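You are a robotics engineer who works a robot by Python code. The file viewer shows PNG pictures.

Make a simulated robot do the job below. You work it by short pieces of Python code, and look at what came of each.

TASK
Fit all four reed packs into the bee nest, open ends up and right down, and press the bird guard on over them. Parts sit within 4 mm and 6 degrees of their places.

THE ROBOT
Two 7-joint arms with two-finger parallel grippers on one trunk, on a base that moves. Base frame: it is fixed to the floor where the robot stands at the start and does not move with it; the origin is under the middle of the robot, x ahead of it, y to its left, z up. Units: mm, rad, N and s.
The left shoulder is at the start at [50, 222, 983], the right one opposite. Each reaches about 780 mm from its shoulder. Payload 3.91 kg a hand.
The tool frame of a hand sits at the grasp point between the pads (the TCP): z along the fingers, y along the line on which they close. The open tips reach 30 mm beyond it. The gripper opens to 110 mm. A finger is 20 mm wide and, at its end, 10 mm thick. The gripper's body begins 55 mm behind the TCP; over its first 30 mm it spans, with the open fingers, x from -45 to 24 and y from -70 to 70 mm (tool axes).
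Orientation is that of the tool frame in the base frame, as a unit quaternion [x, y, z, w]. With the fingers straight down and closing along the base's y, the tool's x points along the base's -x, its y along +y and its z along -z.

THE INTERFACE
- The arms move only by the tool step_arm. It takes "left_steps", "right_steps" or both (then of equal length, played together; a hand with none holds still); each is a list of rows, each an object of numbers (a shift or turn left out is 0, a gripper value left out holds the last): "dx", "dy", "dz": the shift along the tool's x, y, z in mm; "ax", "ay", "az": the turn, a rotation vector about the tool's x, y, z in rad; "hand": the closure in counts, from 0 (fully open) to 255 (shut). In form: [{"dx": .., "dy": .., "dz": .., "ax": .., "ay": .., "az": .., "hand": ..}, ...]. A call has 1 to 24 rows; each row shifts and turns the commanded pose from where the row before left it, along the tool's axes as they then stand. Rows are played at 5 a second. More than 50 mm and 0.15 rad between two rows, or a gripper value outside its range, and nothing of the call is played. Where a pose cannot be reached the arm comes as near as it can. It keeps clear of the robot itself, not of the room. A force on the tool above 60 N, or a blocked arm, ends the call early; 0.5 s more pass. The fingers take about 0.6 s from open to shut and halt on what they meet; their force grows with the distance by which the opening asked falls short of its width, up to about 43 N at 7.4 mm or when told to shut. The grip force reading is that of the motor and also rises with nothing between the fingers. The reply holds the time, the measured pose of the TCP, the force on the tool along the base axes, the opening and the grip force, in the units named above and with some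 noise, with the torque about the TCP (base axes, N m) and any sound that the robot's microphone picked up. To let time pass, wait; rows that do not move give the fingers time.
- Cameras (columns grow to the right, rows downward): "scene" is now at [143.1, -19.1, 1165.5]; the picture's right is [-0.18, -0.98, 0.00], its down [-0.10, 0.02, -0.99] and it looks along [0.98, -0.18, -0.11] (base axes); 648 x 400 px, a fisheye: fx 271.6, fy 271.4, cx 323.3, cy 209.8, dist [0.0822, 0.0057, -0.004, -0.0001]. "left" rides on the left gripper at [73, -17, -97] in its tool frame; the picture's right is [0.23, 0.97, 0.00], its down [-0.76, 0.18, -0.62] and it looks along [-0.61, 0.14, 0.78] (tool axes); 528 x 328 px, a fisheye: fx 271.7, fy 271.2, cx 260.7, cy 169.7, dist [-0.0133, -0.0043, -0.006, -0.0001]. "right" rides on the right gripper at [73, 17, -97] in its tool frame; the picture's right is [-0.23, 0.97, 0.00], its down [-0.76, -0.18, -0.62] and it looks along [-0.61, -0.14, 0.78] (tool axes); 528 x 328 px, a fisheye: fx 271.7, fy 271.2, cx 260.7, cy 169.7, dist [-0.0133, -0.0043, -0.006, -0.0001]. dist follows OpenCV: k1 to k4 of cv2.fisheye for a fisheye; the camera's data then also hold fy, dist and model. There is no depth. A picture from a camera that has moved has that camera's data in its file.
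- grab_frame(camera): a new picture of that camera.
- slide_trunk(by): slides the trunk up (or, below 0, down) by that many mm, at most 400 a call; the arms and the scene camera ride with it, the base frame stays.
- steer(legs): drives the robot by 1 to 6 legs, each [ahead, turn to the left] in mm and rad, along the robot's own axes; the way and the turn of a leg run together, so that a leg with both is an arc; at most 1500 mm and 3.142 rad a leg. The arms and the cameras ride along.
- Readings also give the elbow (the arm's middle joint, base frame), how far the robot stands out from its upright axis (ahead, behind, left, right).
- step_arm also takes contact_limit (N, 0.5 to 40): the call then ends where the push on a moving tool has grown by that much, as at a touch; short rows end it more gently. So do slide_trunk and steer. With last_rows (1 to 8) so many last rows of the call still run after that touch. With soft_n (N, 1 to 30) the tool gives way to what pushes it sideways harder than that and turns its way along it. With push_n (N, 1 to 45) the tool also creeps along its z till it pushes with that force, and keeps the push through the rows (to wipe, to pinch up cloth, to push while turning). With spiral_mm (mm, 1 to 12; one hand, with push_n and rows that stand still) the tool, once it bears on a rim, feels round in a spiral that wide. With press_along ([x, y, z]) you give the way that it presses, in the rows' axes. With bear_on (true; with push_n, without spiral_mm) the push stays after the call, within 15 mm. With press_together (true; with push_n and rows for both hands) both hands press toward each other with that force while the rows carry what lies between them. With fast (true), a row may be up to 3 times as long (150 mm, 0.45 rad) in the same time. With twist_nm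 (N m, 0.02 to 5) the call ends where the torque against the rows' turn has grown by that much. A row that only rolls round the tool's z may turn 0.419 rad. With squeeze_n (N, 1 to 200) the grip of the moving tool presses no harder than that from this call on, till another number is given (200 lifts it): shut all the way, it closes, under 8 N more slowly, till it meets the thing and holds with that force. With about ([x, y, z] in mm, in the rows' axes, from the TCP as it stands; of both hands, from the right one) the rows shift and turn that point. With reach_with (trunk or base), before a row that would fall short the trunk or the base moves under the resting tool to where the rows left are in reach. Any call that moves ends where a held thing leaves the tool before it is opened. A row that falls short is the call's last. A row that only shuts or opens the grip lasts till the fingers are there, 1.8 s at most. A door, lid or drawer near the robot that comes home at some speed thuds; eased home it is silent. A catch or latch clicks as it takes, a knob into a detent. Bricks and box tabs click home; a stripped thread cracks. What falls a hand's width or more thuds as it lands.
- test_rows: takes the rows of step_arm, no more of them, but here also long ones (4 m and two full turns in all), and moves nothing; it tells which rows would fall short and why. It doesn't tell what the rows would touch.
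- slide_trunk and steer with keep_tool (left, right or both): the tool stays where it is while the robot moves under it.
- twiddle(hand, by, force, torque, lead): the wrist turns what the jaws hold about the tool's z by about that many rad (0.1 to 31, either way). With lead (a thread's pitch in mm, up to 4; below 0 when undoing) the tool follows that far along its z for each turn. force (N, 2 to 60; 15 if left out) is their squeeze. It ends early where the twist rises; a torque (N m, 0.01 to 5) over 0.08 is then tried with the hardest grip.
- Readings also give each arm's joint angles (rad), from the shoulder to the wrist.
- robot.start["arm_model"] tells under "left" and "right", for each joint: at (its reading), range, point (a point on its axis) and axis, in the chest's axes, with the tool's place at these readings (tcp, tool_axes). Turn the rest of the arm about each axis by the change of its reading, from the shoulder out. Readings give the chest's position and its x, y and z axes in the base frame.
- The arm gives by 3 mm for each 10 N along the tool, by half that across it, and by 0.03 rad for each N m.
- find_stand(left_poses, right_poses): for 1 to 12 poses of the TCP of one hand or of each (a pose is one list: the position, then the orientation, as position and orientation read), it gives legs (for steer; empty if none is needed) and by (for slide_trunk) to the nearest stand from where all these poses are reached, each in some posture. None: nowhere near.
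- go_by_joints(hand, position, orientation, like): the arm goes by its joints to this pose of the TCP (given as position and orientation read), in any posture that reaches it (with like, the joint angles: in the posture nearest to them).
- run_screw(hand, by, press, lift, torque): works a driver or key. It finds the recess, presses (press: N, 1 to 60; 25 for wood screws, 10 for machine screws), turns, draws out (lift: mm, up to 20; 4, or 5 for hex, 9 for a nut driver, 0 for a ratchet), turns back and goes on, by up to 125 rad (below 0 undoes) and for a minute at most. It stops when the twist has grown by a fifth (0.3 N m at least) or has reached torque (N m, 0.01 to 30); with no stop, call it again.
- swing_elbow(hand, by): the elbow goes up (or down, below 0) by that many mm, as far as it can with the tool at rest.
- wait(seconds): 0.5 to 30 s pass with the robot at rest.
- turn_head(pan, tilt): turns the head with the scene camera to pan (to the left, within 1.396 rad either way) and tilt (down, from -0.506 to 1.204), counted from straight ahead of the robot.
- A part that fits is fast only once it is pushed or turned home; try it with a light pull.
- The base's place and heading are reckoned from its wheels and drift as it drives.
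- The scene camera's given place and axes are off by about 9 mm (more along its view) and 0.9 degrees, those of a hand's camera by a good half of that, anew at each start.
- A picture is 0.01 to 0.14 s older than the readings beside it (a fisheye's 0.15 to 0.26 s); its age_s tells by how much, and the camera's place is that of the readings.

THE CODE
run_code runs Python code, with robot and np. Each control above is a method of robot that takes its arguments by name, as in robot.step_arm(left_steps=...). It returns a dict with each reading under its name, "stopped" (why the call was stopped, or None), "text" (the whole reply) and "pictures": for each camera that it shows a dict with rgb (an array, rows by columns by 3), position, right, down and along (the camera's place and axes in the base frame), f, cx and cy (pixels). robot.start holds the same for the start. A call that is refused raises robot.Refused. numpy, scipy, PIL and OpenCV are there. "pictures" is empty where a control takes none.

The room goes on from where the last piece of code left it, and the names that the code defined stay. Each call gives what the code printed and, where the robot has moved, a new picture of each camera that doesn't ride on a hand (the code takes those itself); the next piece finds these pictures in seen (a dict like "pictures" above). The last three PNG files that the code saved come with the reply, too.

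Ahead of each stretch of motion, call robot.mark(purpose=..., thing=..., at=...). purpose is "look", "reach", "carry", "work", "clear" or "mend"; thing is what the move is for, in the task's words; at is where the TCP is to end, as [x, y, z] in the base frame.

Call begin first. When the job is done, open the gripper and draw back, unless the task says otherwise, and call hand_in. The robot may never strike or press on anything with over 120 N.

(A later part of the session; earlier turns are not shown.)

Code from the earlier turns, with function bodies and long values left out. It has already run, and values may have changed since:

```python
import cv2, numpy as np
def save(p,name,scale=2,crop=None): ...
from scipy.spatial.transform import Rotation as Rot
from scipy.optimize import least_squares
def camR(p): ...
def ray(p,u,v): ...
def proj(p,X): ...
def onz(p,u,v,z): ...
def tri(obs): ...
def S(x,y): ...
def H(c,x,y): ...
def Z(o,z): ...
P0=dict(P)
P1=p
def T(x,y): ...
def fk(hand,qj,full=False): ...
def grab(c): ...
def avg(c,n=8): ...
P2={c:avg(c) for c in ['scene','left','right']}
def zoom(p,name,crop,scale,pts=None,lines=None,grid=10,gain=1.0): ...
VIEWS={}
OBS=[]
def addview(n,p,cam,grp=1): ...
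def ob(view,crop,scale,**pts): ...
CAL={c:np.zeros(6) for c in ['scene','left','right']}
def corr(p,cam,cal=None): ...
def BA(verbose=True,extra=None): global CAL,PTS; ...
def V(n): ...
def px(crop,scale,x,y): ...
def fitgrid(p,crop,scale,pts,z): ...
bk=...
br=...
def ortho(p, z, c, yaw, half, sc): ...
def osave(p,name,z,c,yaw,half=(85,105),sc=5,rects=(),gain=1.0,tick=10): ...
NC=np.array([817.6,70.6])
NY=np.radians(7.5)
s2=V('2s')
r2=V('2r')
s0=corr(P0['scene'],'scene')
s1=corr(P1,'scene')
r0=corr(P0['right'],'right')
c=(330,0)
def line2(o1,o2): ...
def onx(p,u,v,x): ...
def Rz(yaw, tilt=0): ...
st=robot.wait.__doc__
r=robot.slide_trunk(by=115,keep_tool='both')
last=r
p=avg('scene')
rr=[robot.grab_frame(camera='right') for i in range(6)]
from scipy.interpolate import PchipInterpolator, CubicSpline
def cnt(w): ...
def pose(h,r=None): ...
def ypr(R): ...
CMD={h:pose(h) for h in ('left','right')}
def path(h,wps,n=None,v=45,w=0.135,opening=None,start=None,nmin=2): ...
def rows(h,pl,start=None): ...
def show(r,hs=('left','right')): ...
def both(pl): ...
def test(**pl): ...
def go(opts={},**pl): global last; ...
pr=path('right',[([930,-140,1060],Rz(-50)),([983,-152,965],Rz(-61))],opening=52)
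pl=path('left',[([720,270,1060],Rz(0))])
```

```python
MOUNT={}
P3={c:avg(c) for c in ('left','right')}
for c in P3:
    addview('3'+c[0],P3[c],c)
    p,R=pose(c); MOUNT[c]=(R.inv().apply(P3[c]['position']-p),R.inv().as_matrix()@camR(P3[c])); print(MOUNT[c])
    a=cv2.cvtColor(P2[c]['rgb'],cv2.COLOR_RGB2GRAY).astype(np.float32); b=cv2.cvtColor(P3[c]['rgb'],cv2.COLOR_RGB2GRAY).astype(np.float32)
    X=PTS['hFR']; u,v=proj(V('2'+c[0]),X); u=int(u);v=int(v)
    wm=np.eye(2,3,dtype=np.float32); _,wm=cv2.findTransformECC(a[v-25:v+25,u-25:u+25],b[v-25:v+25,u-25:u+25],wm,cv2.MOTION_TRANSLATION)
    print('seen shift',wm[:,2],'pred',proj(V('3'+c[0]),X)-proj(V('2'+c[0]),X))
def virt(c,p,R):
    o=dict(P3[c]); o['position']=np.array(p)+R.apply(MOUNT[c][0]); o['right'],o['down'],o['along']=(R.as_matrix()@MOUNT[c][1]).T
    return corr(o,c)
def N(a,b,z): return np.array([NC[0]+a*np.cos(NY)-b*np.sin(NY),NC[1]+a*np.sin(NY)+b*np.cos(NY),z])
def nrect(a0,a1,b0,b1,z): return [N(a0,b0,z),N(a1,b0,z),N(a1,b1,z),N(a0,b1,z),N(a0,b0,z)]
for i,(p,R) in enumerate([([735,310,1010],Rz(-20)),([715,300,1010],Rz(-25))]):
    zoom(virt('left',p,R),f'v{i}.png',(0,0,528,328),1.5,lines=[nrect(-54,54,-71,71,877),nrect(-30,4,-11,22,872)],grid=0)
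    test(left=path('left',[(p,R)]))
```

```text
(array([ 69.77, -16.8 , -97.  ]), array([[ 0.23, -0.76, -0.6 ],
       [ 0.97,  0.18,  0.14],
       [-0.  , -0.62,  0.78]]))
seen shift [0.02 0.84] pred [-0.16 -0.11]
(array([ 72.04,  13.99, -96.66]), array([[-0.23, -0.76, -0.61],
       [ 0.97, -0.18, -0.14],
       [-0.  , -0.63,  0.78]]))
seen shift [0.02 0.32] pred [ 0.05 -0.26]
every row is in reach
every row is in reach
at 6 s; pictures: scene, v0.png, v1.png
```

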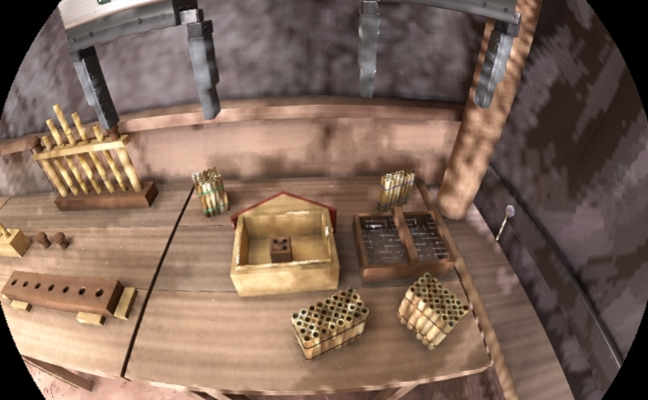

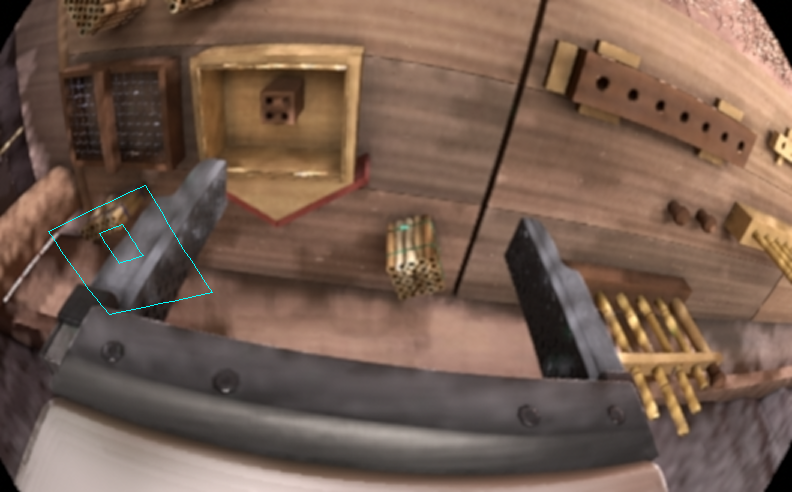

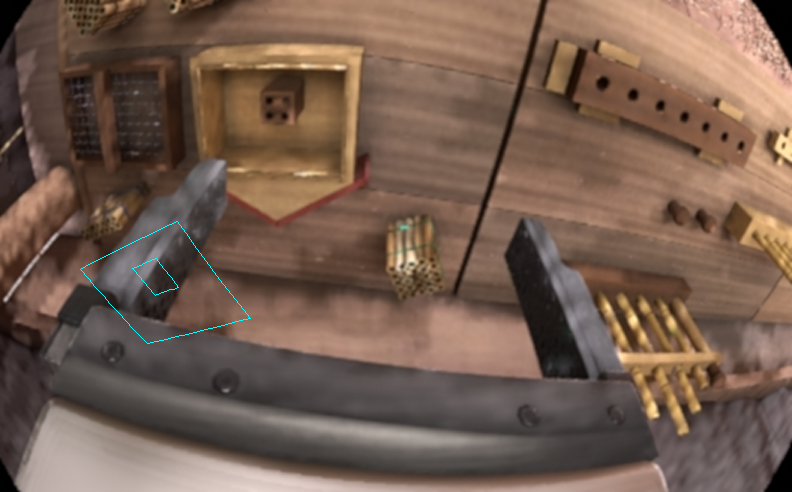

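```python
for i in range(3):
    r=robot.wait(seconds=0.5)
    print(r['t'],r['left_position'],r['right_position'],r['right_orientation'],r['chest position'],r['robot x, y, heading'],grab('left')['position'],grab('right')['position'])
last=r
print(r['text'])
print(robot.grab_frame(camera='right')['text'])
print(type(r['right_position']),[repr(x) for x in r['right_orientation']],[repr(x) for x in grab('right')['along']])
```

```text
6.7 [744.4, 169.5, 1149.9] [769.0, -96.1, 1159.8] [-0.004, 1.0, 0.0, 0.0] [375.7, 2.3, 1095.4] [375.3, 7.0, 0.009] [ 673.3  151.2 1246.7] [ 696.8  -79.4 1258. ]
7.2 [744.4, 169.5, 1150.0] [769.0, -96.1, 1159.9] [-0.004, 1.0, 0.0, 0.0] [375.7, 2.3, 1095.5] [375.3, 7.0, 0.009] [ 673.2  151.1 1246.8] [ 696.7  -79.4 1258.1]
7.7 [744.4, 169.5, 1150.0] [769.0, -96.1, 1159.9] [-0.004, 1.0, 0.0, 0.0] [375.7, 2.3, 1095.5] [375.3, 7.0, 0.009] [ 673.2  151.1 1246.8] [ 696.7  -79.4 1258.1]
t: 7.7
left_position: [744.4, 169.5, 1150.0]
left_orientation: [-0.004, 1.0, 0.0, 0.0]
left_contact_force: [0.1, 0.7, -0.4]
left_mean force: [0.26, 0.04, 0.16]
left_ft_torque: [0.03, 0.02, 0.0]
left_opening: 109.9
left_grasp_force: 0.0
left_joint angles: [2.466, 0.682, -1.888, 1.749, -0.859, 1.731, -2.128]
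left_elbow: [578.9, 398.3, 1280.4]
right_position: [769.0, -96.1, 1159.9]
right_orientation: [-0.004, 1.0, 0.0, 0.0]
right_contact_force: [0.8, 0.7, -0.2]
right_mean force: [0.23, 0.12, -0.17]
right_ft_torque: [0.06, 0.0, -0.01]
right_opening: 109.8
right_grasp_force: 0.0
right_joint angles: [2.419, 0.463, -1.857, 1.566, -0.827, 1.709, -2.096]
right_elbow: [616.2, -334.3, 1299.0]
trunk travel left (down, up): [-340.0, 142.0]
robot x, y, heading: [375.3, 7.0, 0.009]
stands out: [438.0, 293.0, 464.0, 406.0]
chest position: [375.7, 2.3, 1095.5]
chest axes: [[1.0, 0.008, 0.0], [-0.008, 1.0, 0.0], [0.0, 0.0, 1.0]]
head pan, tilt: [-0.002, 0.749]
taken
<class 'list'> ['-0.004', '1.0', '0.0', '0.0'] ['np.float64(0.6079)', 'np.float64(-0.1389)', 'np.float64(-0.7818)']
at 8 s; pictures: scene
```

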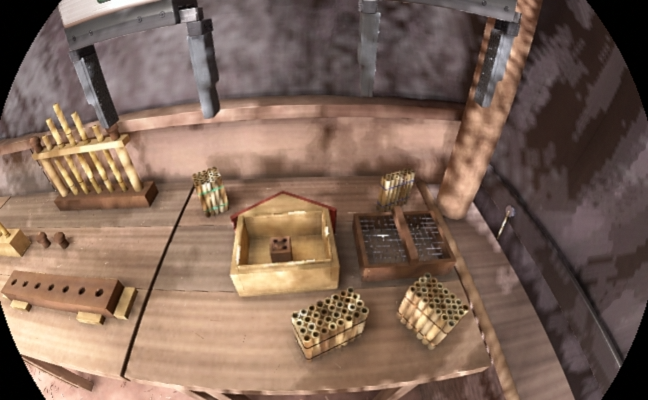

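```python
P3={c:avg(c) for c in ('left','right','scene')}
CMD={h:pose(h) for h in ('left','right')}
for c in P3: addview('3'+c[0],P3[c],c)
for c in ('left','right'):
    p,R=pose(c); MOUNT[c]=(R.inv().apply(P3[c]['position']-p),R.inv().as_matrix()@camR(P3[c])); print(MOUNT[c][0])
    a=cv2.cvtColor(P2[c]['rgb'],cv2.COLOR_RGB2GRAY).astype(np.float32); b=cv2.cvtColor(P3[c]['rgb'],cv2.COLOR_RGB2GRAY).astype(np.float32)
    X=PTS['hFR']; u,v=proj(V('2'+c[0]),X); u=int(u);v=int(v)
    wm=np.eye(2,3,dtype=np.float32); _,wm=cv2.findTransformECC(a[v-25:v+25,u-25:u+25],b[v-25:v+25,u-25:u+25],wm,cv2.MOTION_TRANSLATION)
    print('seen shift',wm[:,2],'pred',proj(V('3'+c[0]),X)-proj(V('2'+c[0]),X))
for i,(p,R) in enumerate([([800,305,1030],Rz(-12)),([780,300,1050],Rz(-15))]):
    zoom(virt('left',p,R),f'v{i}.png',(0,0,528,328),1.5,lines=[nrect(-54,54,-71,71,877),nrect(-30,4,-11,22,872)],grid=0)
    test(left=path('left',[(p,R)]))
zoom(V('3s'),'s.png',(220,180,480,370),4,pts=list(PTS.values()))
```

```text
[ 71.34 -17.83 -96.8 ]
seen shift [0.27 0.6 ] pred [ 0.02 -0.32]
[ 72.16  17.28 -98.2 ]
seen shift [-0.    0.34] pred [-0.88 -0.35]
every row is in reach
every row is in reach
at 8 s; pictures: scene, v0.png, v1.png, s.png
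```

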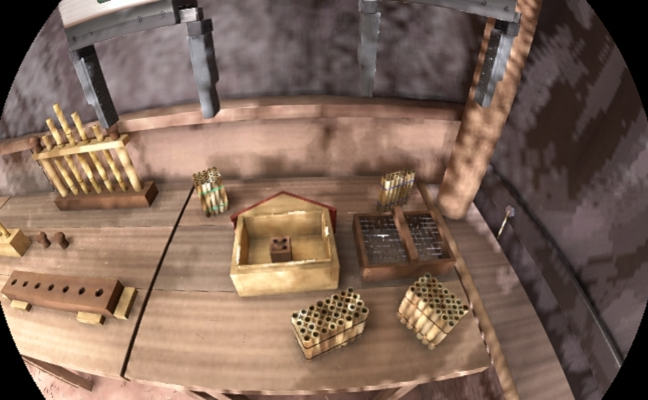

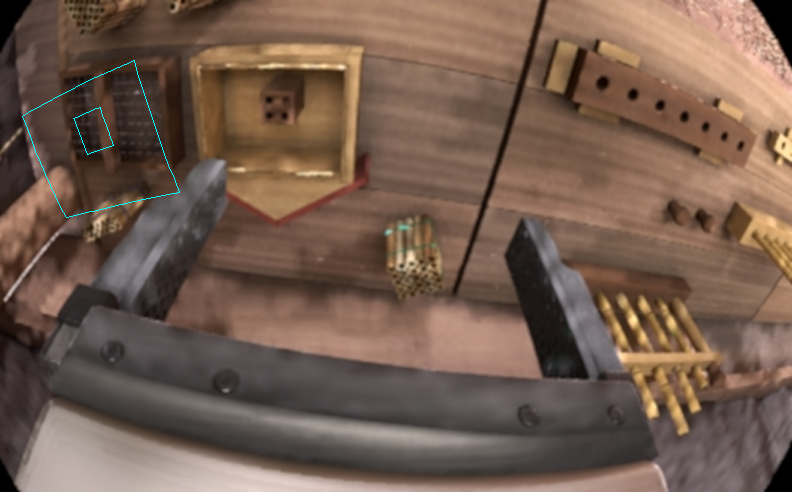

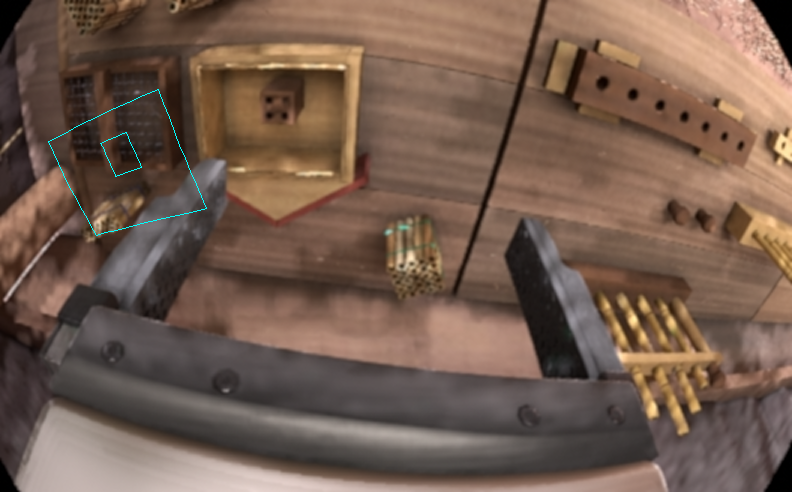

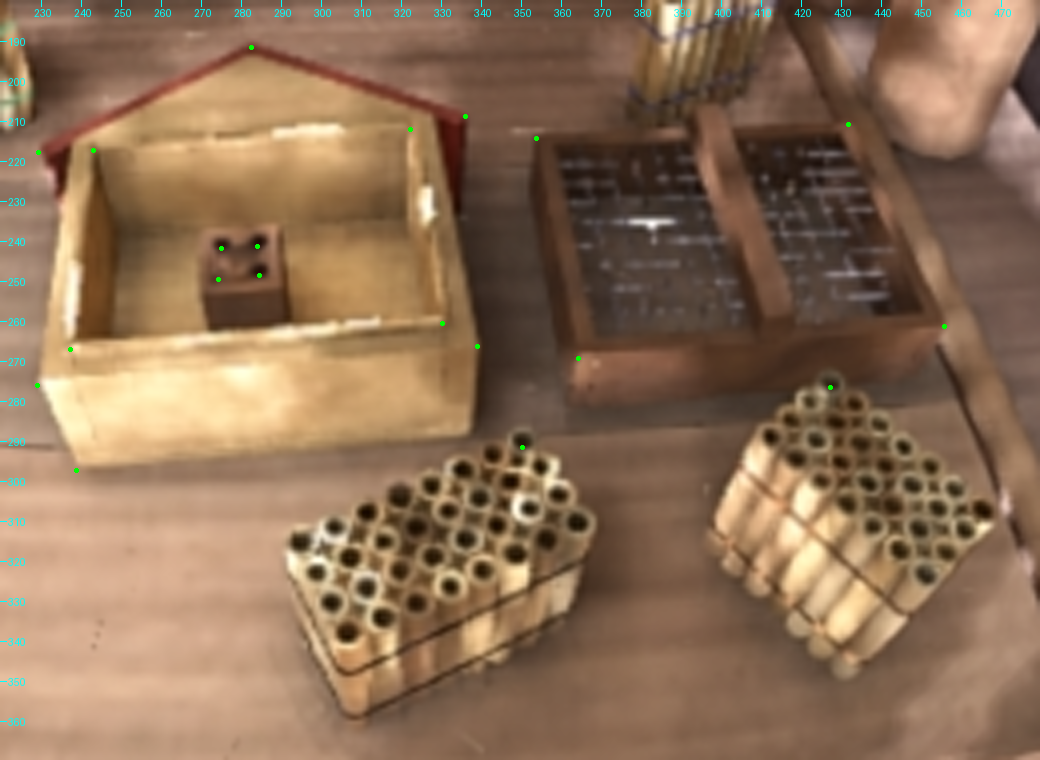

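```python
def settle():
    global last
    last=robot.wait(seconds=0.5); return last
robot.mark(purpose='reach',thing='thin reed pack',at=[983,-152,965])
pr=path('right',[([935,-141,1060],Rz(-48)),([983,-152,965],Rz(-61))],opening=54)
pl=path('left',[([800,305,1030],Rz(-12))],n=len(pr),opening=84)
go(right=pr,left=pl); show(settle())
P4={c:avg(c) for c in ('left','right','scene')}
for c in P4: addview('4'+c[0],P4[c],c)
for c in ('left','right'):
    p,R=pose(c); print(c,R.inv().apply(P4[c]['position']-p),np.degrees(Rot.from_matrix(R.inv().as_matrix()@camR(P4[c])@MOUNT[c][1].T).as_rotvec()))
save(P4['right'],'r.png',2); save(P4['left'],'l.png',2); save(P4['scene'],'s.png',2)
```

```text
right [ 983.7 -150.2  964.4] (-61.08, array([0., 0.])) err [ 0.7  1.8 -0.6] [ 0.    0.   -0.08] F [0.1, 0.3, 0.1] T [0.0, -0.02, 0.0] open 53.9 0.0 elbow [713.3, -253.8, 1173.9] q [ 1.87  0.17 -2.18  0.71 -0.95  1.46 -1.66]
left [ 799.6  304.9 1030.6] (-12.17, array([-0.11,  0.01])) err [-0.4 -0.1  0.6] [ 0.01  0.11 -0.17] F [0.2, -0.2, 0.9] T [-0.02, -0.01, -0.01] open 83.8 0.1 elbow [564.5, 468.4, 1198.1] q [ 2.24  1.02 -2.03  1.77 -1.22  1.63 -2.68]
t 10.3 stopped None chest [376.8, 1.8, 1096.8] out [666.0, 293.0, 536.0, 330.0] {}
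left [ 799.5  304.6 1030.7] (-12.17, array([-0.11,  0.01])) err [-0.5 -0.4  0.7] [ 0.01  0.11 -0.17] F [0.7, -0.4, -0.1] T [-0.01, 0.0, -0.01] open 83.8 0.2 elbow [564.5, 468.4, 1198.1] q [ 2.24  1.02 -2.03  1.77 -1.22  1.63 -2.68]
right [ 983.7 -150.2  964.6] (-60.93, array([0., 0.])) err [ 0.7  1.8 -0.4] [0.   0.   0.07] F [0.8, -0.1, 0.3] T [0.0, 0.0, -0.01] open 53.9 0.2 elbow [713.3, -253.8, 1173.9] q [ 1.87  0.17 -2.18  0.72 -0.95  1.46 -1.66]
t 10.8 stopped None chest [376.9, 1.7, 1096.8] out [666.0, 293.0, 536.0, 330.0] {}
left [ 72.11 -17.58 -96.35] [ 0.01 -0.15  0.06]
right [ 70.82  16.26 -96.7 ] [ 0.03 -0.   -0.21]
at 11 s; pictures: scene, r.png, l.png, s.png
```

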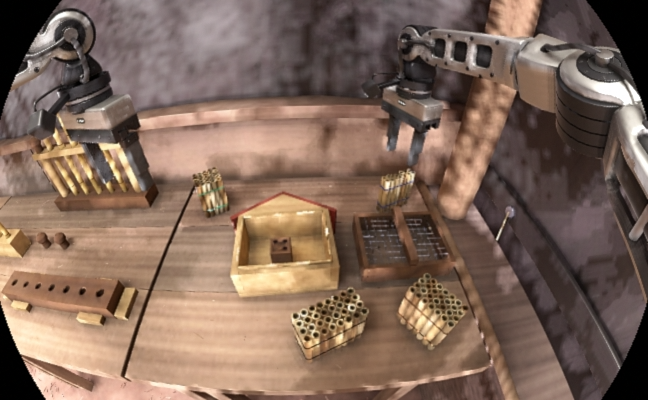

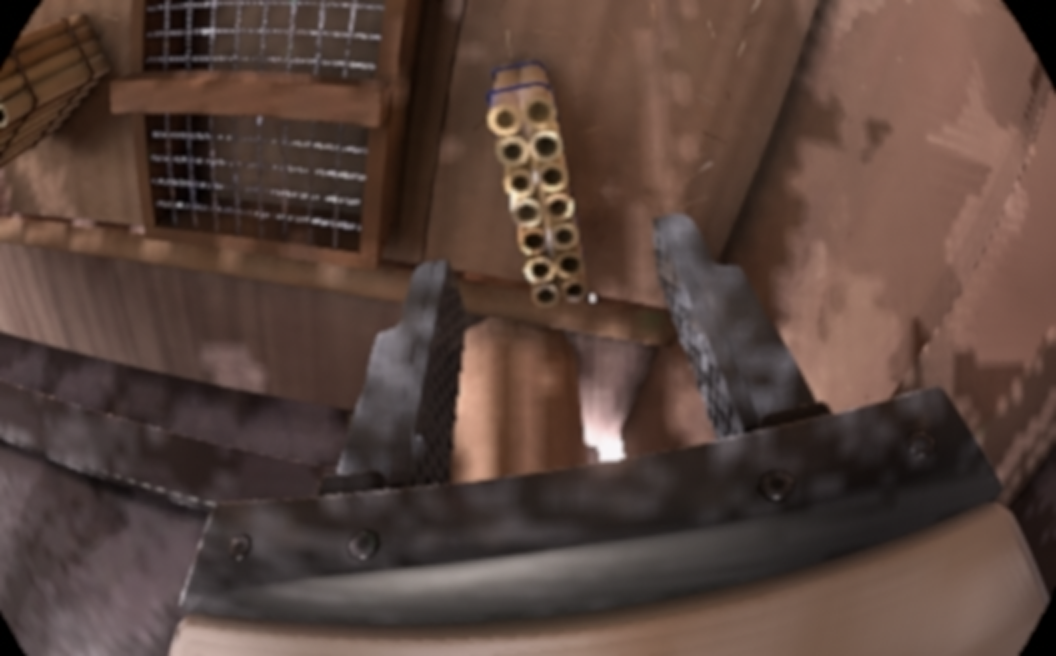

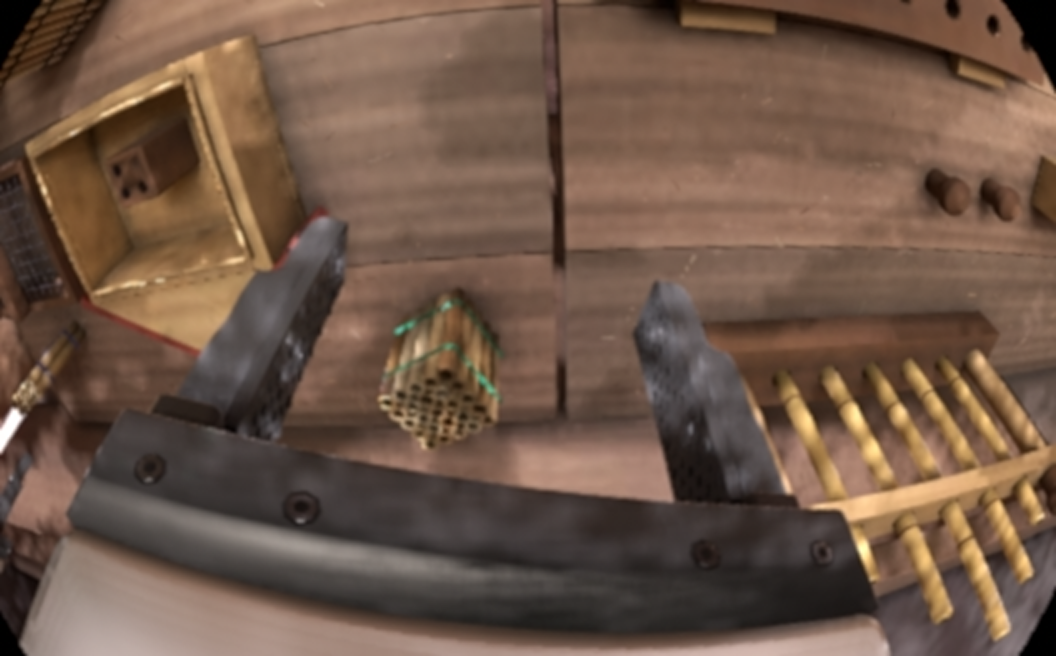

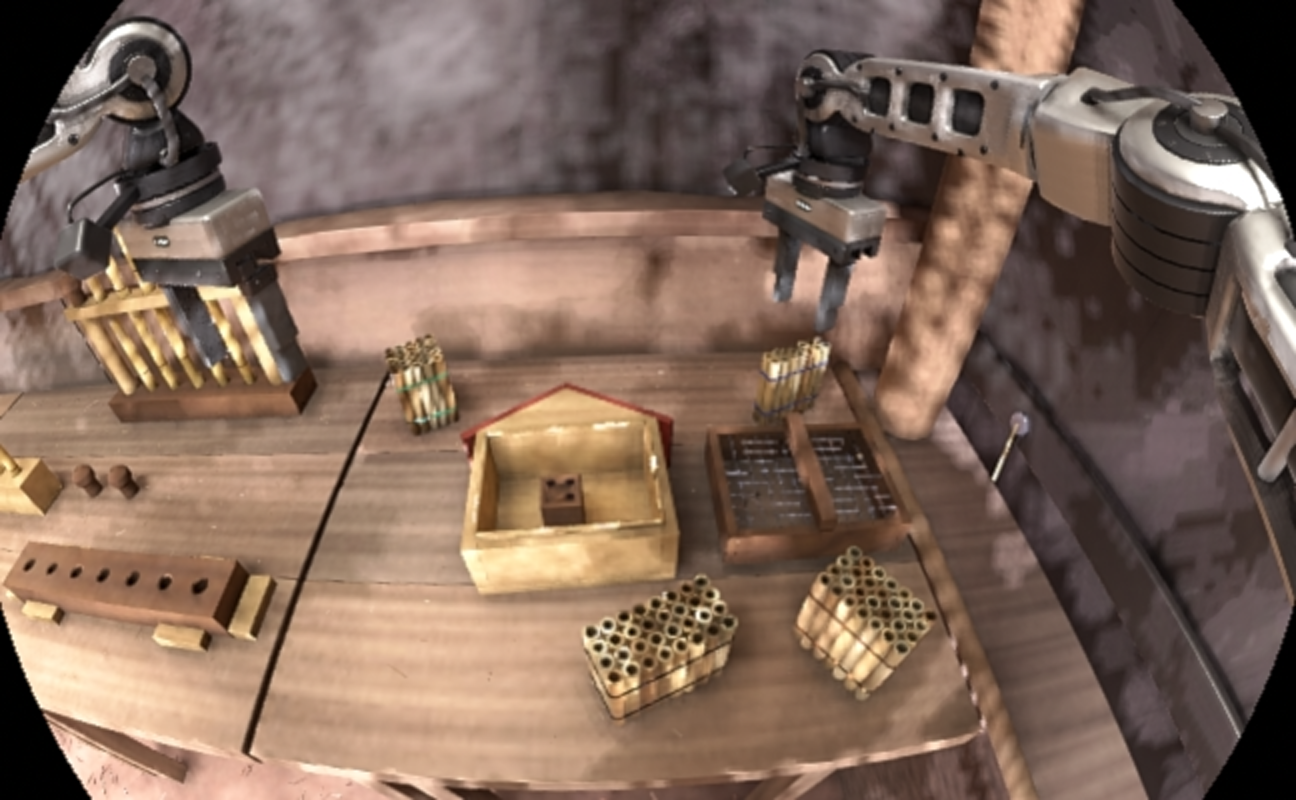

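```python
p,R=pose('right')
def tool(pt,h='right'):
    p,R=pose(h); return p+R.apply(pt)
w=last['right_opening']/2
vr=virt('right',p,R); vr['rgb']=P4['right']['rgb']
L=[[tool([10,s*w,-50]),tool([10,s*w,30]),tool([-10,s*w,30]),tool([-10,s*w,-50])] for s in (1,-1)]
zoom(vr,'r.png',(180,20,400,250),4.5,lines=L,gain=1.4,grid=20)
def holes(p,guess,rad):
    g=cv2.cvtColor(p['rgb'],cv2.COLOR_RGB2GRAY).astype(np.float32); G=cv2.resize(g,None,fx=4,fy=4,interpolation=cv2.INTER_CUBIC); out={}
    for k,(u,v) in guess.items():
        r_=rad(k) if callable(rad) else rad
        x,y=(u+.5)*4-.5,(v+.5)*4-.5; n=int(r_*4*1.6)+2
        for it in range(8):
            x0,y0=int(round(x)),int(round(y))
            if x0<n or y0<n or x0+n>=G.shape[1] or y0+n>=G.shape[0]: break
            W=G[y0-n:y0+n+1,x0-n:x0+n+1]; yy,xx=np.mgrid[y0-n:y0+n+1,x0-n:x0+n+1]; d=np.hypot(xx-x,yy-y)/4
            m=d<r_; lo=np.percentile(W[d<r_*.5],30); hi=np.percentile(W[(d>r_*.75)&(d<r_*1.1)],50)
            wt=np.clip(((lo+hi)/2-W)/max(hi-lo,3)*3+.5,0,1)*m
            if wt.sum()==0: break
            x,y=(wt*xx).sum()/wt.sum(),(wt*yy).sum()/wt.sum()
        out[k]=((x+.5)/4-.5,(y+.5)/4-.5)
    return out
g={(0,0):(504,119),(1,0):(512,152),(2,0):(520,182),(3,0):(527,213),(4,0):(533,241),(5,0):(540,270),(6,0):(545,295),(0,1):(538,111),(1,1):(546,146),(2,1):(552,177),(3,1):(559,207),(4,1):(564,236),(5,1):(569,264),(6,1):(574,290)}
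hb=holes(P4['right'],{k:px((0,0),2,*v) for k,v in g.items()},6)
def fg(p,h,z): return fitgrid(p,(0,0),1,h,z)
for z in (887,890,893,896): fg(V('4r'),hb,z)
zoom(V('4l'),'l.png',(0,10,180,190),6,pts=list(PTS.values()),gain=1.2,grid=20)
```

```text
centre [ 990.33 -157.61] pitch [11.81 11.01] size [82.69 22.01] ang -61.9 28.3 res 0.51
centre [ 989.83 -156.3 ] pitch [11.61 10.81] size [81.26 21.63] ang -61.9 28.3 res 0.5
centre [ 989.32 -155.  ] pitch [11.4  10.62] size [79.82 21.25] ang -61.9 28.3 res 0.49
centre [ 988.82 -153.69] pitch [11.2  10.43] size [78.39 20.87] ang -61.9 28.3 res 0.48
at 11 s; pictures: r.png, l.png
```

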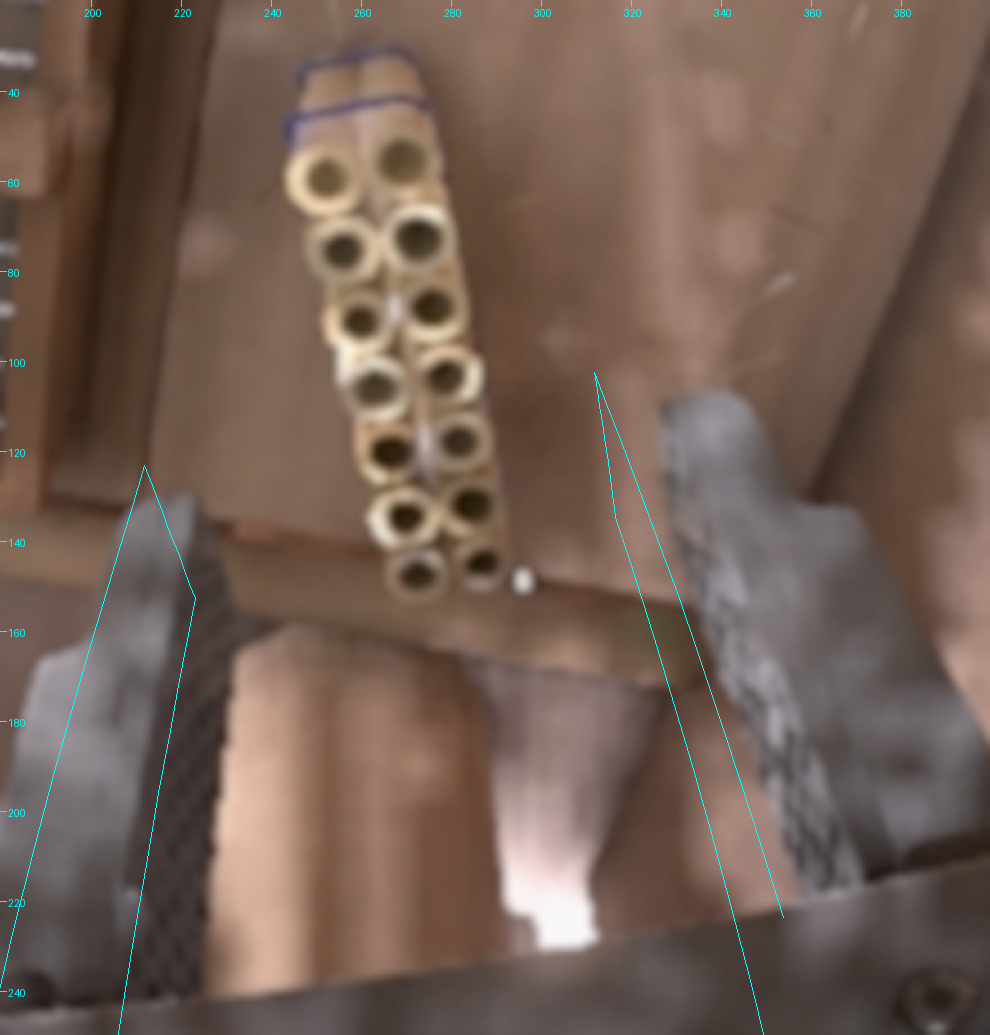

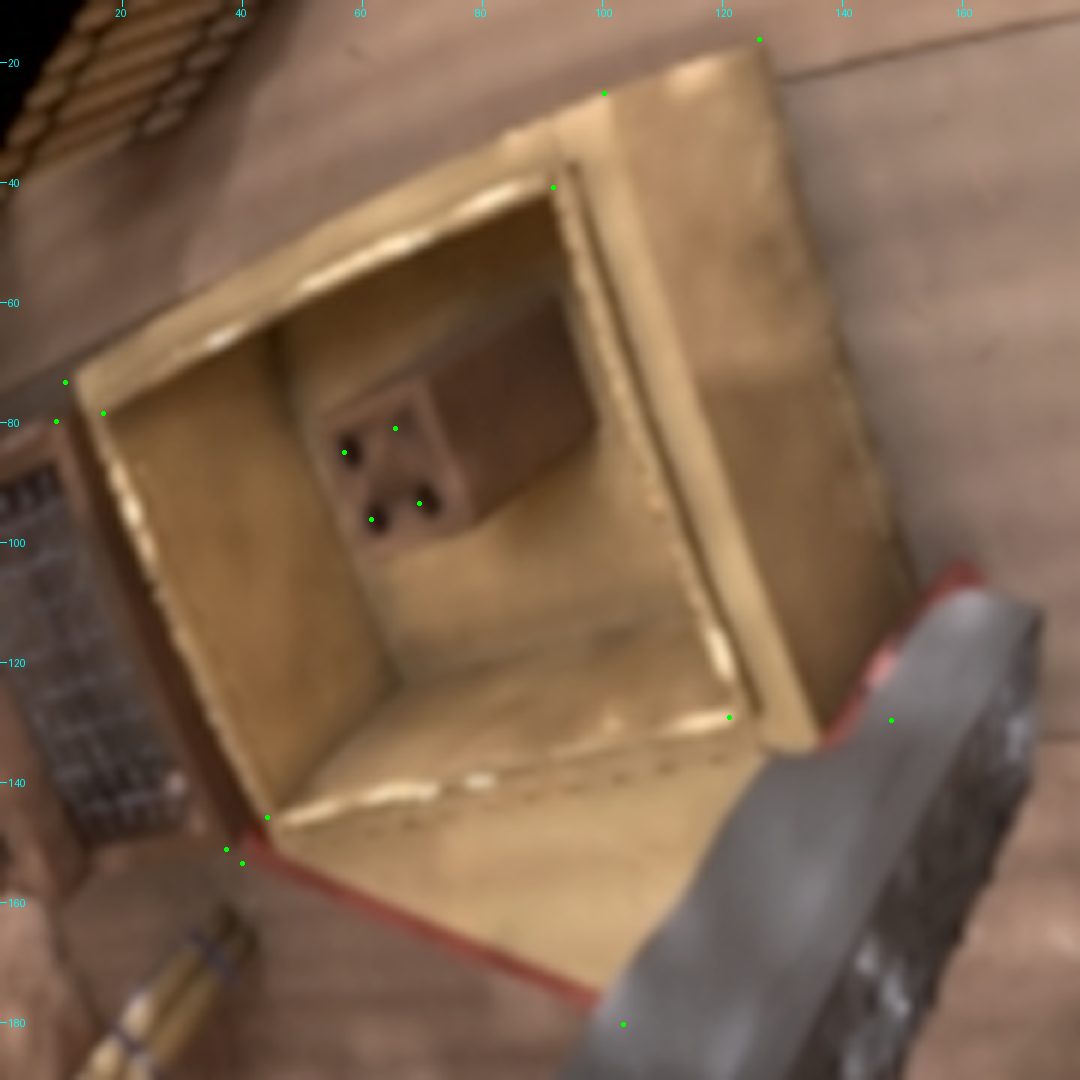

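```python
NOM={'left':np.array([73,-17,-97.]),'right':np.array([73,17,-97.])}
def toolcam(c,img,cal=None):
    o=dict(P3[c]); o['rgb']=img; o['position']=NOM[c]; o['right'],o['down'],o['along']=MOUNT[c][1].T
    return corr(o,c,cal) if cal is not None else o
def fl(w): return [[[10,s*w/2,-50],[10,s*w/2,30],[-10,s*w/2,30],[-10,s*w/2,-50]] for s in (1,-1)]
zoom(toolcam('right',P0['right']['rgb']),'r.png',(100,80,460,270),3,lines=fl(109.8),gain=1.5,grid=20)
zoom(toolcam('left',P3['left']['rgb']),'l.png',(60,80,420,270),3,lines=fl(109.9),gain=1.5,grid=20)
zoom(toolcam('left',P4['left']['rgb']),'s.png',(60,80,420,270),3,lines=fl(83.8),gain=1.5,grid=20)
```

```text
at 11 s; pictures: r.png, l.png, s.png
```

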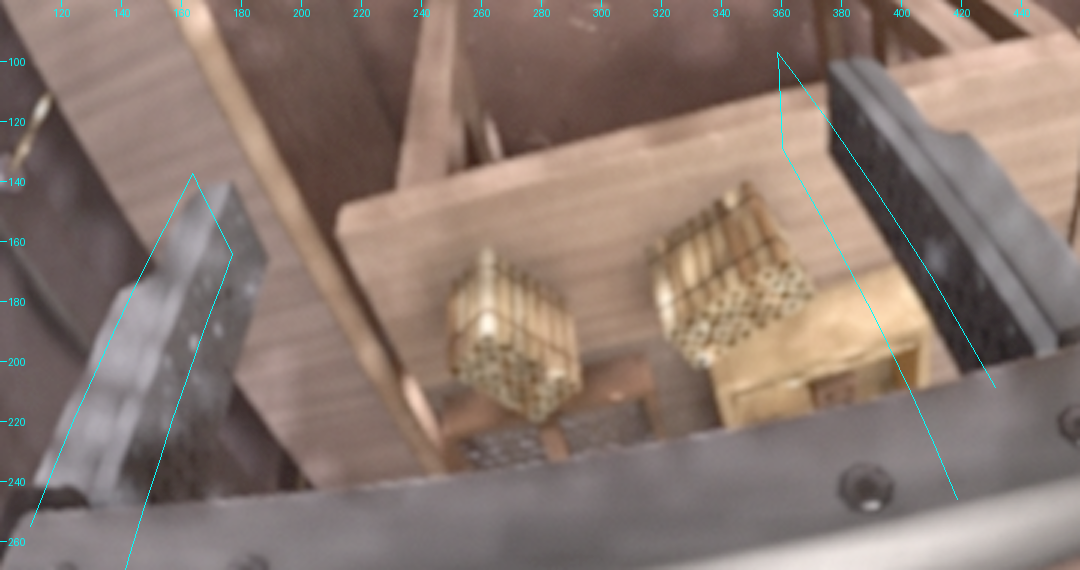

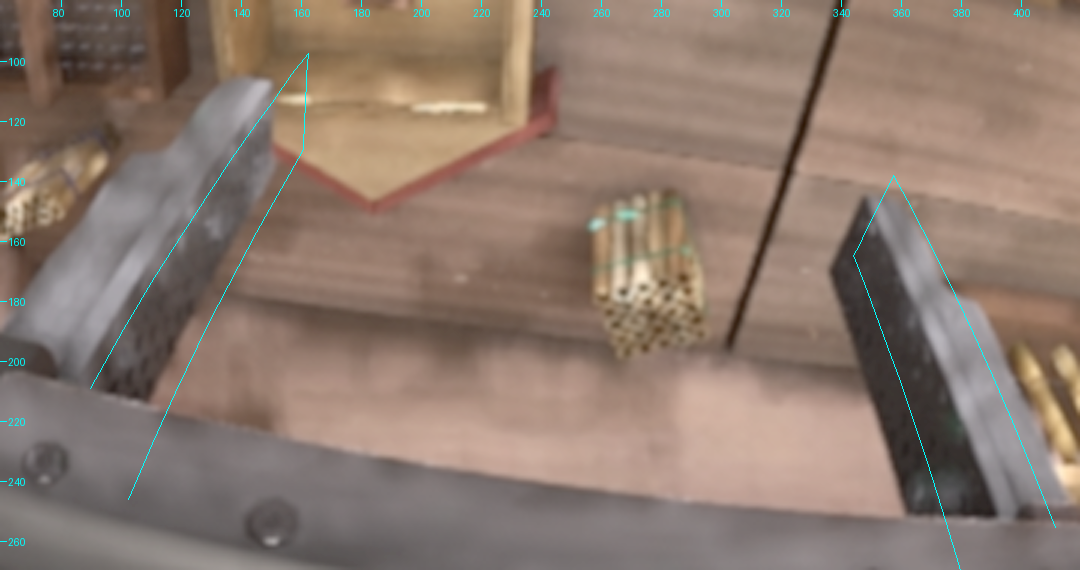

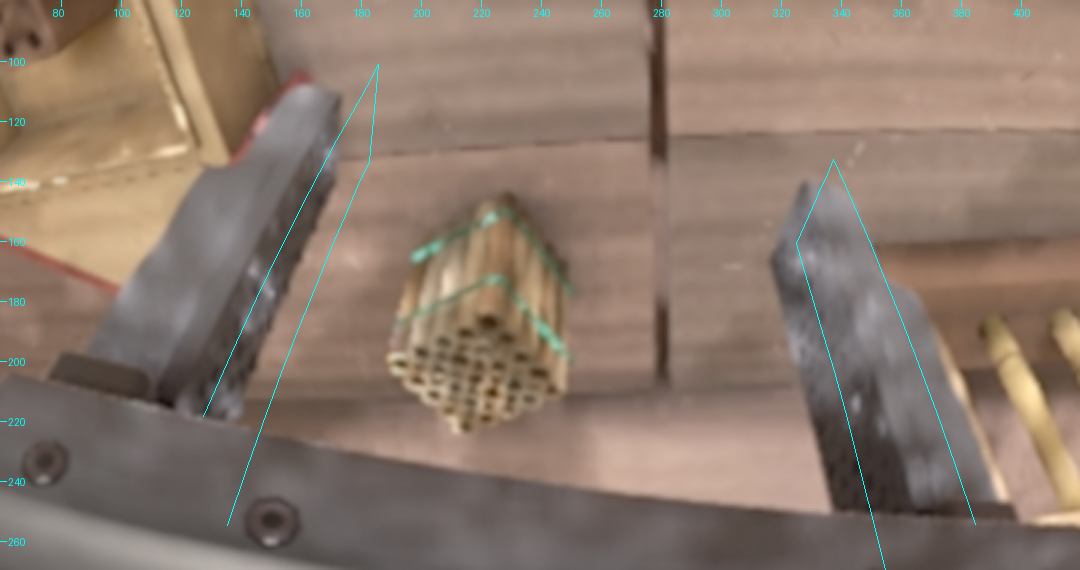

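```python
from scipy.sparse import lil_matrix
for n in ('3s','3l','3r','4s','4l','4r'): VIEWS[n]['grp']=0
FOBS=[]
def fob(c,w,crop,scale,**pts):
    for k,(x,y) in pts.items(): FOBS.append((c,w,{'n':1,'f':-1}[k[0]],{'p':1,'m':-1}[k[1]],*px(crop,scale,x,y)))
fob('right',109.8,(100,80),3,nm=(233,183),fm=(269,261),np=(829,64),fp=(828,150))
fob('right',53.9,(180,20),4.5,nm=(194,495),fm=(243,618),np=(660,402))
fob('left',109.9,(60,80),3,nm=(272,82),np=(867,197),fp=(829,270))
fob('left',83.8,(60,80),3,nm=(342,95),np=(803,184),fp=(770,259))
ob('4l',(0,10),6,hNR=(350,451),hFR=(378,522),hFL=(428,500),hNL=(402,424),nNLb=(760,42),nNRt=(72,372),iNL=(552,187),iFL=(733,717),iFR=(272,822),iNR=(105,417))
ob('3s',(220,180),4,hFL=(221,244),hFR=(258,240),hNR=(259,270),apex=(251,45),roofR=(466,115),roofL=(40,150),nNLt=(40,383),nNLb=(80,466),gFL=(536,136),gFR=(848,122),gNR=(942,323),gNL=(577,354))
# reed holes as marks
def addholes(view,name,h):
    for k,(u,v) in h.items(): OBS.append((view,f'{name}{k[0]}{k[1]}',u,v))
OBS[:]=[o for o in OBS if not(o[1] in('bk00','br00') and o[0]=='2s') and not (o[1]=='gNL' and o[0]=='2l')]
h2k=holes(P2['scene'],{k:px((270,220),8,*v) for k,v in bk.items()},4.0); h2b=holes(P2['scene'],{k:px((400,205),8,*v) for k,v in br.items()},3.3)
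sel=lambda h,ks:{k:h[k] for k in ks}
kk=[(0,0),(7,0),(7,3),(0,3),(3,0),(4,3)]; kb=[(0,0),(6,0),(6,3),(0,3),(3,0),(3,3)]
addholes('2s','bk',sel(h2k,kk)); addholes('2s','br',sel(h2b,kb))
for nm,h,ks,rad in (('bk',h2k,kk,3.2),('br',h2b,kb,2.8)):
    g={k:proj(V('3s'),onz(V('2s'),*h[k],893))+[0,-1.5] for k in ks}; addholes('3s',nm,holes(P3['scene'],g,rad))
addholes('4r','bl',hb)
ob('2r',(170,25),6,bl00=(617,801),bl01=(645,822),bl10=(582,823),bl11=(611,845),bl30=(522,864),bl21=(577,864),bl40=(486,888),bl51=(487,931))
ob('2l',(245,135),12,gr00=(193,528),gr10=(274,510),gr40=(512,449),gr04=(293,747),gr44=(586,671))
ob('4l',(60,80),3,gr40=(488,320),gr00=(400,360),gr04=(463,425),gr44=(556,388))
ob('4r',(0,0),2,br00=(2,115))
VOFF={}
def Vw(n,cal=None,off=None,goff=None):
    v=VIEWS[n]; p=corr(v['p'],v['cam'],cal)
    e=VOFF.get(n,np.zeros(6)) if off is None else off
    g=(GOFF if goff is None else goff)*v['grp']
    Rr=Rot.from_rotvec(e[3:]+[0,0,g[2]]); R=Rr.as_matrix()@camR(p)
    p['position']=p['position']+e[:3]+[g[0],g[1],0]; p['right'],p['down'],p['along']=R.T
    return p
GOFF=np.zeros(3); FP=np.array([9.5,0,30.]); V=Vw
def BA(verbose=True):
    global CAL,PTS,GOFF,FP
    names=sorted({o[1] for o in OBS}); names=[n for n in names if len({o[0] for o in OBS if o[1]==n})>1]
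    X0=[tri([(Vw(v),u,w) for v,k,u,w in OBS if k==n])[0] for n in names]
    cams=['scene','left','right']; vs=[v for v in VIEWS if any(o[0]==v and o[1] in names for o in OBS)]
    sig={'scene':np.array([5,5,8]+[0.009]*3),'left':np.array([4,4,5]+[0.006]*3),'right':np.array([4,4,5]+[0.006]*3)}
    byv={v:np.array([(names.index(k),u,w) for vv,k,u,w in OBS if vv==v and k in names]) for v in vs}
    o1=24+6*len(vs)
    def res(x,split=False):
        cal={c:x[6*i:6*i+6] for i,c in enumerate(cams)}; X=x[o1:].reshape(-1,3); out=[];d={}; fp=x[21:24]
        for i,v in enumerate(vs):
            l=byv[v]; off=x[24+6*i:30+6*i]; e=proj(Vw(v,cal,off,x[18:21]),X[l[:,0].astype(int)])-l[:,1:]
            d[v]={names[int(i)]:np.round(ee,1).tolist() for i,ee in zip(l[:,0],e) if np.abs(ee).max()>0.7}
            out+= [e.ravel()/0.45, off/([0.7]*3+[0.0012]*3)]
        tc={c:toolcam(c,None,cal) for c in cams[1:]}
        e=np.array([proj(tc[c],[sx*fp[0],sy*(w/2+fp[1]),fp[2]])-[u,v] for c,w,sx,sy,u,v in FOBS]); d['fing']=e.round(1).tolist(); out.append(e.ravel()/0.8)
        for c in cams: out.append(cal[c]/sig[c])
        out+=[x[18:21]/[2,2,.003],(fp-[9.5,0,30])/[1,.7,1]]
        return d if split else np.concatenate(out)
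    x0=np.concatenate([CAL[c] for c in cams]+[GOFF,FP]+[VOFF.get(v,np.zeros(6)) for v in vs]+X0)
    s=least_squares(res,x0,loss='soft_l1',f_scale=2,x_scale='jac',max_nfev=25,diff_step=None)
    CAL={c:s.x[6*i:6*i+6] for i,c in enumerate(cams)}; PTS=dict(zip(names,s.x[o1:].reshape(-1,3))); GOFF=s.x[18:21]; FP=s.x[21:24]
    for i,v in enumerate(vs): VOFF[v]=s.x[24+6*i:30+6*i]
    if verbose:
        for c in cams: print(c,CAL[c][:3],np.degrees(CAL[c][3:]))
        print('GOFF',GOFF,'FP',FP,'cost',s.cost)
        for v in vs: print(v,VOFF[v][:3],np.degrees(VOFF[v][3:]))
        print({n:PTS[n].round(1).tolist() for n in names})
        for v,d in res(s.x,True).items(): print(v,d)
import time;t0=time.time();BA();print(time.time()-t0)
```

```text
scene [ 1.52 -3.4   3.05] [ 0.18  0.28 -0.8 ]
left [ 6.51 -2.43 -0.65] [ 0.55 -0.21  0.49]
right [-9.24 -0.67  0.92] [0.2  0.15 0.2 ]
GOFF [ 1.03 -0.71 -0.  ] FP [ 9.26  0.67 29.94] cost 51.5856989815272
2s [ 0.27  0.17 -0.52] [-0.    0.02  0.02]
2l [-0.27 -0.44 -0.28] [-0.04  0.03 -0.01]
2r [ 0.12  0.16 -0.16] [ 0.02  0.   -0.  ]
3s [-0.21 -0.2   0.56] [-0.01 -0.02 -0.01]
4l [0.03 0.28 0.09] [ 0.03 -0.01 -0.01]
4r [0.06 0.01 0.33] [-0.01  0.    0.01]
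{'apex': [948.3, 85.9, 862.9], 'bk00': [706.1, -37.9, 886.7], 'bk03': [676.4, -54.8, 884.4], 'bk30': [690.5, -6.8, 883.6], 'bk43': [653.1, -12.8, 885.4], 'bk70': [668.3, 35.4, 883.8], 'bk73': [638.0, 19.0, 883.7], 'bl00': [962.9, -129.6, 884.4], 'bl01': [972.5, -124.0, 884.1], 'bl10': [968.1, -140.4, 884.3], 'bl11': [978.4, -135.2, 884.2], 'bl21': [983.8, -145.7, 882.7], 'bl30': [979.2, -161.2, 884.3], 'bl40': [985.5, -172.4, 882.6], 'bl51': [1000.6, -176.7, 885.2], 'br00': [728.8, -154.0, 886.6], 'br03': [707.2, -126.6, 885.8], 'br30': [701.2, -176.1, 885.0], 'br33': [679.5, -148.8, 885.9], 'br60': [673.3, -198.4, 886.7], 'br63': [651.5, -170.7, 885.0], 'gFL': [910.2, -60.6, 838.1], 'gFR': [922.9, -229.1, 840.5], 'gNL': [774.3, -68.7, 841.3], 'gNR': [789.4, -238.5, 840.8], 'gr00': [963.7, 225.4, 882.2], 'gr04': [999.9, 249.5, 886.4], 'gr40': [938.1, 266.1, 884.1], 'gr44': [982.3, 291.7, 878.5], 'hFL': [811.6, 81.8, 864.4], 'hFR': [813.7, 66.3, 864.6], 'hNL': [794.5, 80.5, 864.7], 'hNR': [797.4, 64.0, 864.8], 'iFL': [863.0, 148.4, 870.5], 'iFR': [881.3, 2.9, 870.7], 'iNL': [753.4, 133.6, 869.3], 'iNR': [773.1, -11.6, 868.1], 'nNLb': [738.8, 143.8, 797.9], 'nNLt': [739.3, 144.9, 863.1], 'nNRt': [762.6, -25.3, 865.9], 'roofL': [870.4, 179.0, 860.8], 'roofR': [897.7, -23.4, 863.7]}
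2s {'hNL': [-0.0, 0.7], 'iNL': [0.1, -1.1]}
2l {'nNRt': [-0.1, -0.7]}
2r {'iNL': [-0.8, -0.5], 'iNR': [-0.8, 0.0]}
3s {}
4l {'nNRt': [-0.1, 1.2]}
4r {}
fing [[-0.3, 0.1], [-0.2, -0.6], [-0.3, -0.2], [0.3, 0.3], [0.8, 0.1], [-0.3, -0.0], [-0.4, 0.1], [0.3, 0.5], [-0.6, -0.2], [0.3, 0.4], [-0.2, -0.3], [0.2, -0.5], [0.2, 0.3]]
14.107058763504028
at 11 s; pictures: none, as the robot has not moved
```

```python
ZT=884.5
cb=fg(V('4r'),hb,ZT)
fg(V('2s'),h2k,ZT);fg(V('2s'),h2b,ZT+.7)
print('floor FR',tri([(V('4l'),*px((0,10),6,400,688)),(V('2s'),*px((200,135),7,855,392)),(V('2l'),*px((115,20),7,245,555))]))
print('floor FL',tri([(V('2r'),*px((300,0),7,750,465)),(V('2s'),*px((200,135),7,265,428))]))
print('post foot',tri([(V('4l'),*px((0,10),6,598,432)),(V('2l'),*px((115,20),7,617,355))]))
print('cam vs tcp-based', V('4r')['position']-virt('right',*pose('right'))['position'], pose('right')[0],CMD['right'][0])
p,R=pose('right'); tc=toolcam('right',None,CAL)
c_=fg(tc,hb,p[2]-ZT); print(p+R.apply([*c_[0],p[2]-ZT]))
```

```text
centre [ 984.37 -158.59] pitch [11.97 11.16] size [83.77 22.32] ang -62.0 28.1 res 0.51
centre [672.13  -9.7 ] pitch [11.93 11.68] size [95.46 46.7 ] ang 118.4 -152.1 res 0.74
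centre [ 690.8  -162.91] pitch [11.88 11.82] size [83.17 47.26] ang -141.2 128.3 res 0.87
floor FR (array([884.11,   1.86, 806.92]), [array([0.4, 0.9]), array([ 1.3, -1.3]), array([ 1.3, -1.8])])
floor FL (array([865.43, 150.02, 805.28]), [array([-0.2, -0. ]), array([-0.2, -0.1])])
post foot (array([818.61,  92.33, 809.55]), [array([ 0. , -0.8]), array([-0.2,  0.6])])
cam vs tcp-based [-0.16 -1.69 -1.17] [ 983.7 -150.2  964.6] [ 983. -152.  965.]
centre [-5.34 -3.01] pitch [11.96 11.16] size [83.74 22.32] ang -178.7 91.3 res 0.55
[ 983.67 -156.33  884.5 ]
at 11 s; pictures: none, as the robot has not moved
```

```python
pc,Rc=CMD['right']
tgt=pc+Rc.apply([-5.3,-3.0,68]); Rg=Rz(-62.1)
robot.mark(purpose='reach',thing='thin reed pack',at=tgt.round(1).tolist())
pr=path('right',[(tgt+[0,0,38],Rg),(tgt,Rg)],v=22)
go(right=pr)
def grip(h,w,sq=None):
    global last
    kw={} if sq is None else {'squeeze_n':sq}
    last=robot.step_arm(**{h+'_steps':[{'hand':cnt(w)}]},**kw); show(last,(h,))
    if last['stopped']: print(last['text'])
save(grab('right'),'r0.png',2)
grip('right',0,25); show(settle(),('right',))
save(avg('right',4),'r.png',2)
```

```text
right [ 984.  -158.9  898. ] (-61.85, array([0., 0.])) err [ 1.05 -0.81  1.  ] [0.   0.   0.25] F [0.2, 0.3, 0.0] T [-0.01, 0.0, 0.02] open 53.9 0.0 elbow [721.2, -265.3, 1143.4] q [ 1.75  0.21 -2.13  0.76 -1.07  1.35 -1.61]
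t 12.3 stopped None chest [377.1, 2.2, 1100.5] out [667.0, 293.0, 536.0, 342.0] {}
right [ 984.  -159.   897.8] (-61.85, array([0., 0.])) err [ 1.05 -0.91  0.8 ] [0.   0.   0.25] F [0.2, 0.9, -0.6] T [0.02, -0.03, 0.03] open 22.4 24.3 elbow [721.2, -265.3, 1143.4] q [ 1.75  0.21 -2.13  0.76 -1.07  1.35 -1.61]
t 14.1 stopped None chest [377.1, 2.2, 1100.5] out [667.0, 293.0, 536.0, 342.0] {}
right [ 984.  -159.   897.8] (-61.85, array([0., 0.])) err [ 1.05 -0.91  0.8 ] [0.   0.   0.25] F [0.7, -0.3, 0.8] T [0.0, 0.0, 0.0] open 22.2 24.0 elbow [721.2, -265.3, 1143.4] q [ 1.75  0.21 -2.13  0.76 -1.07  1.35 -1.61]
t 14.6 stopped None chest [377.1, 2.2, 1100.5] out [667.0, 293.0, 536.0, 342.0] {}
at 15 s; pictures: scene, r0.png, r.png
```

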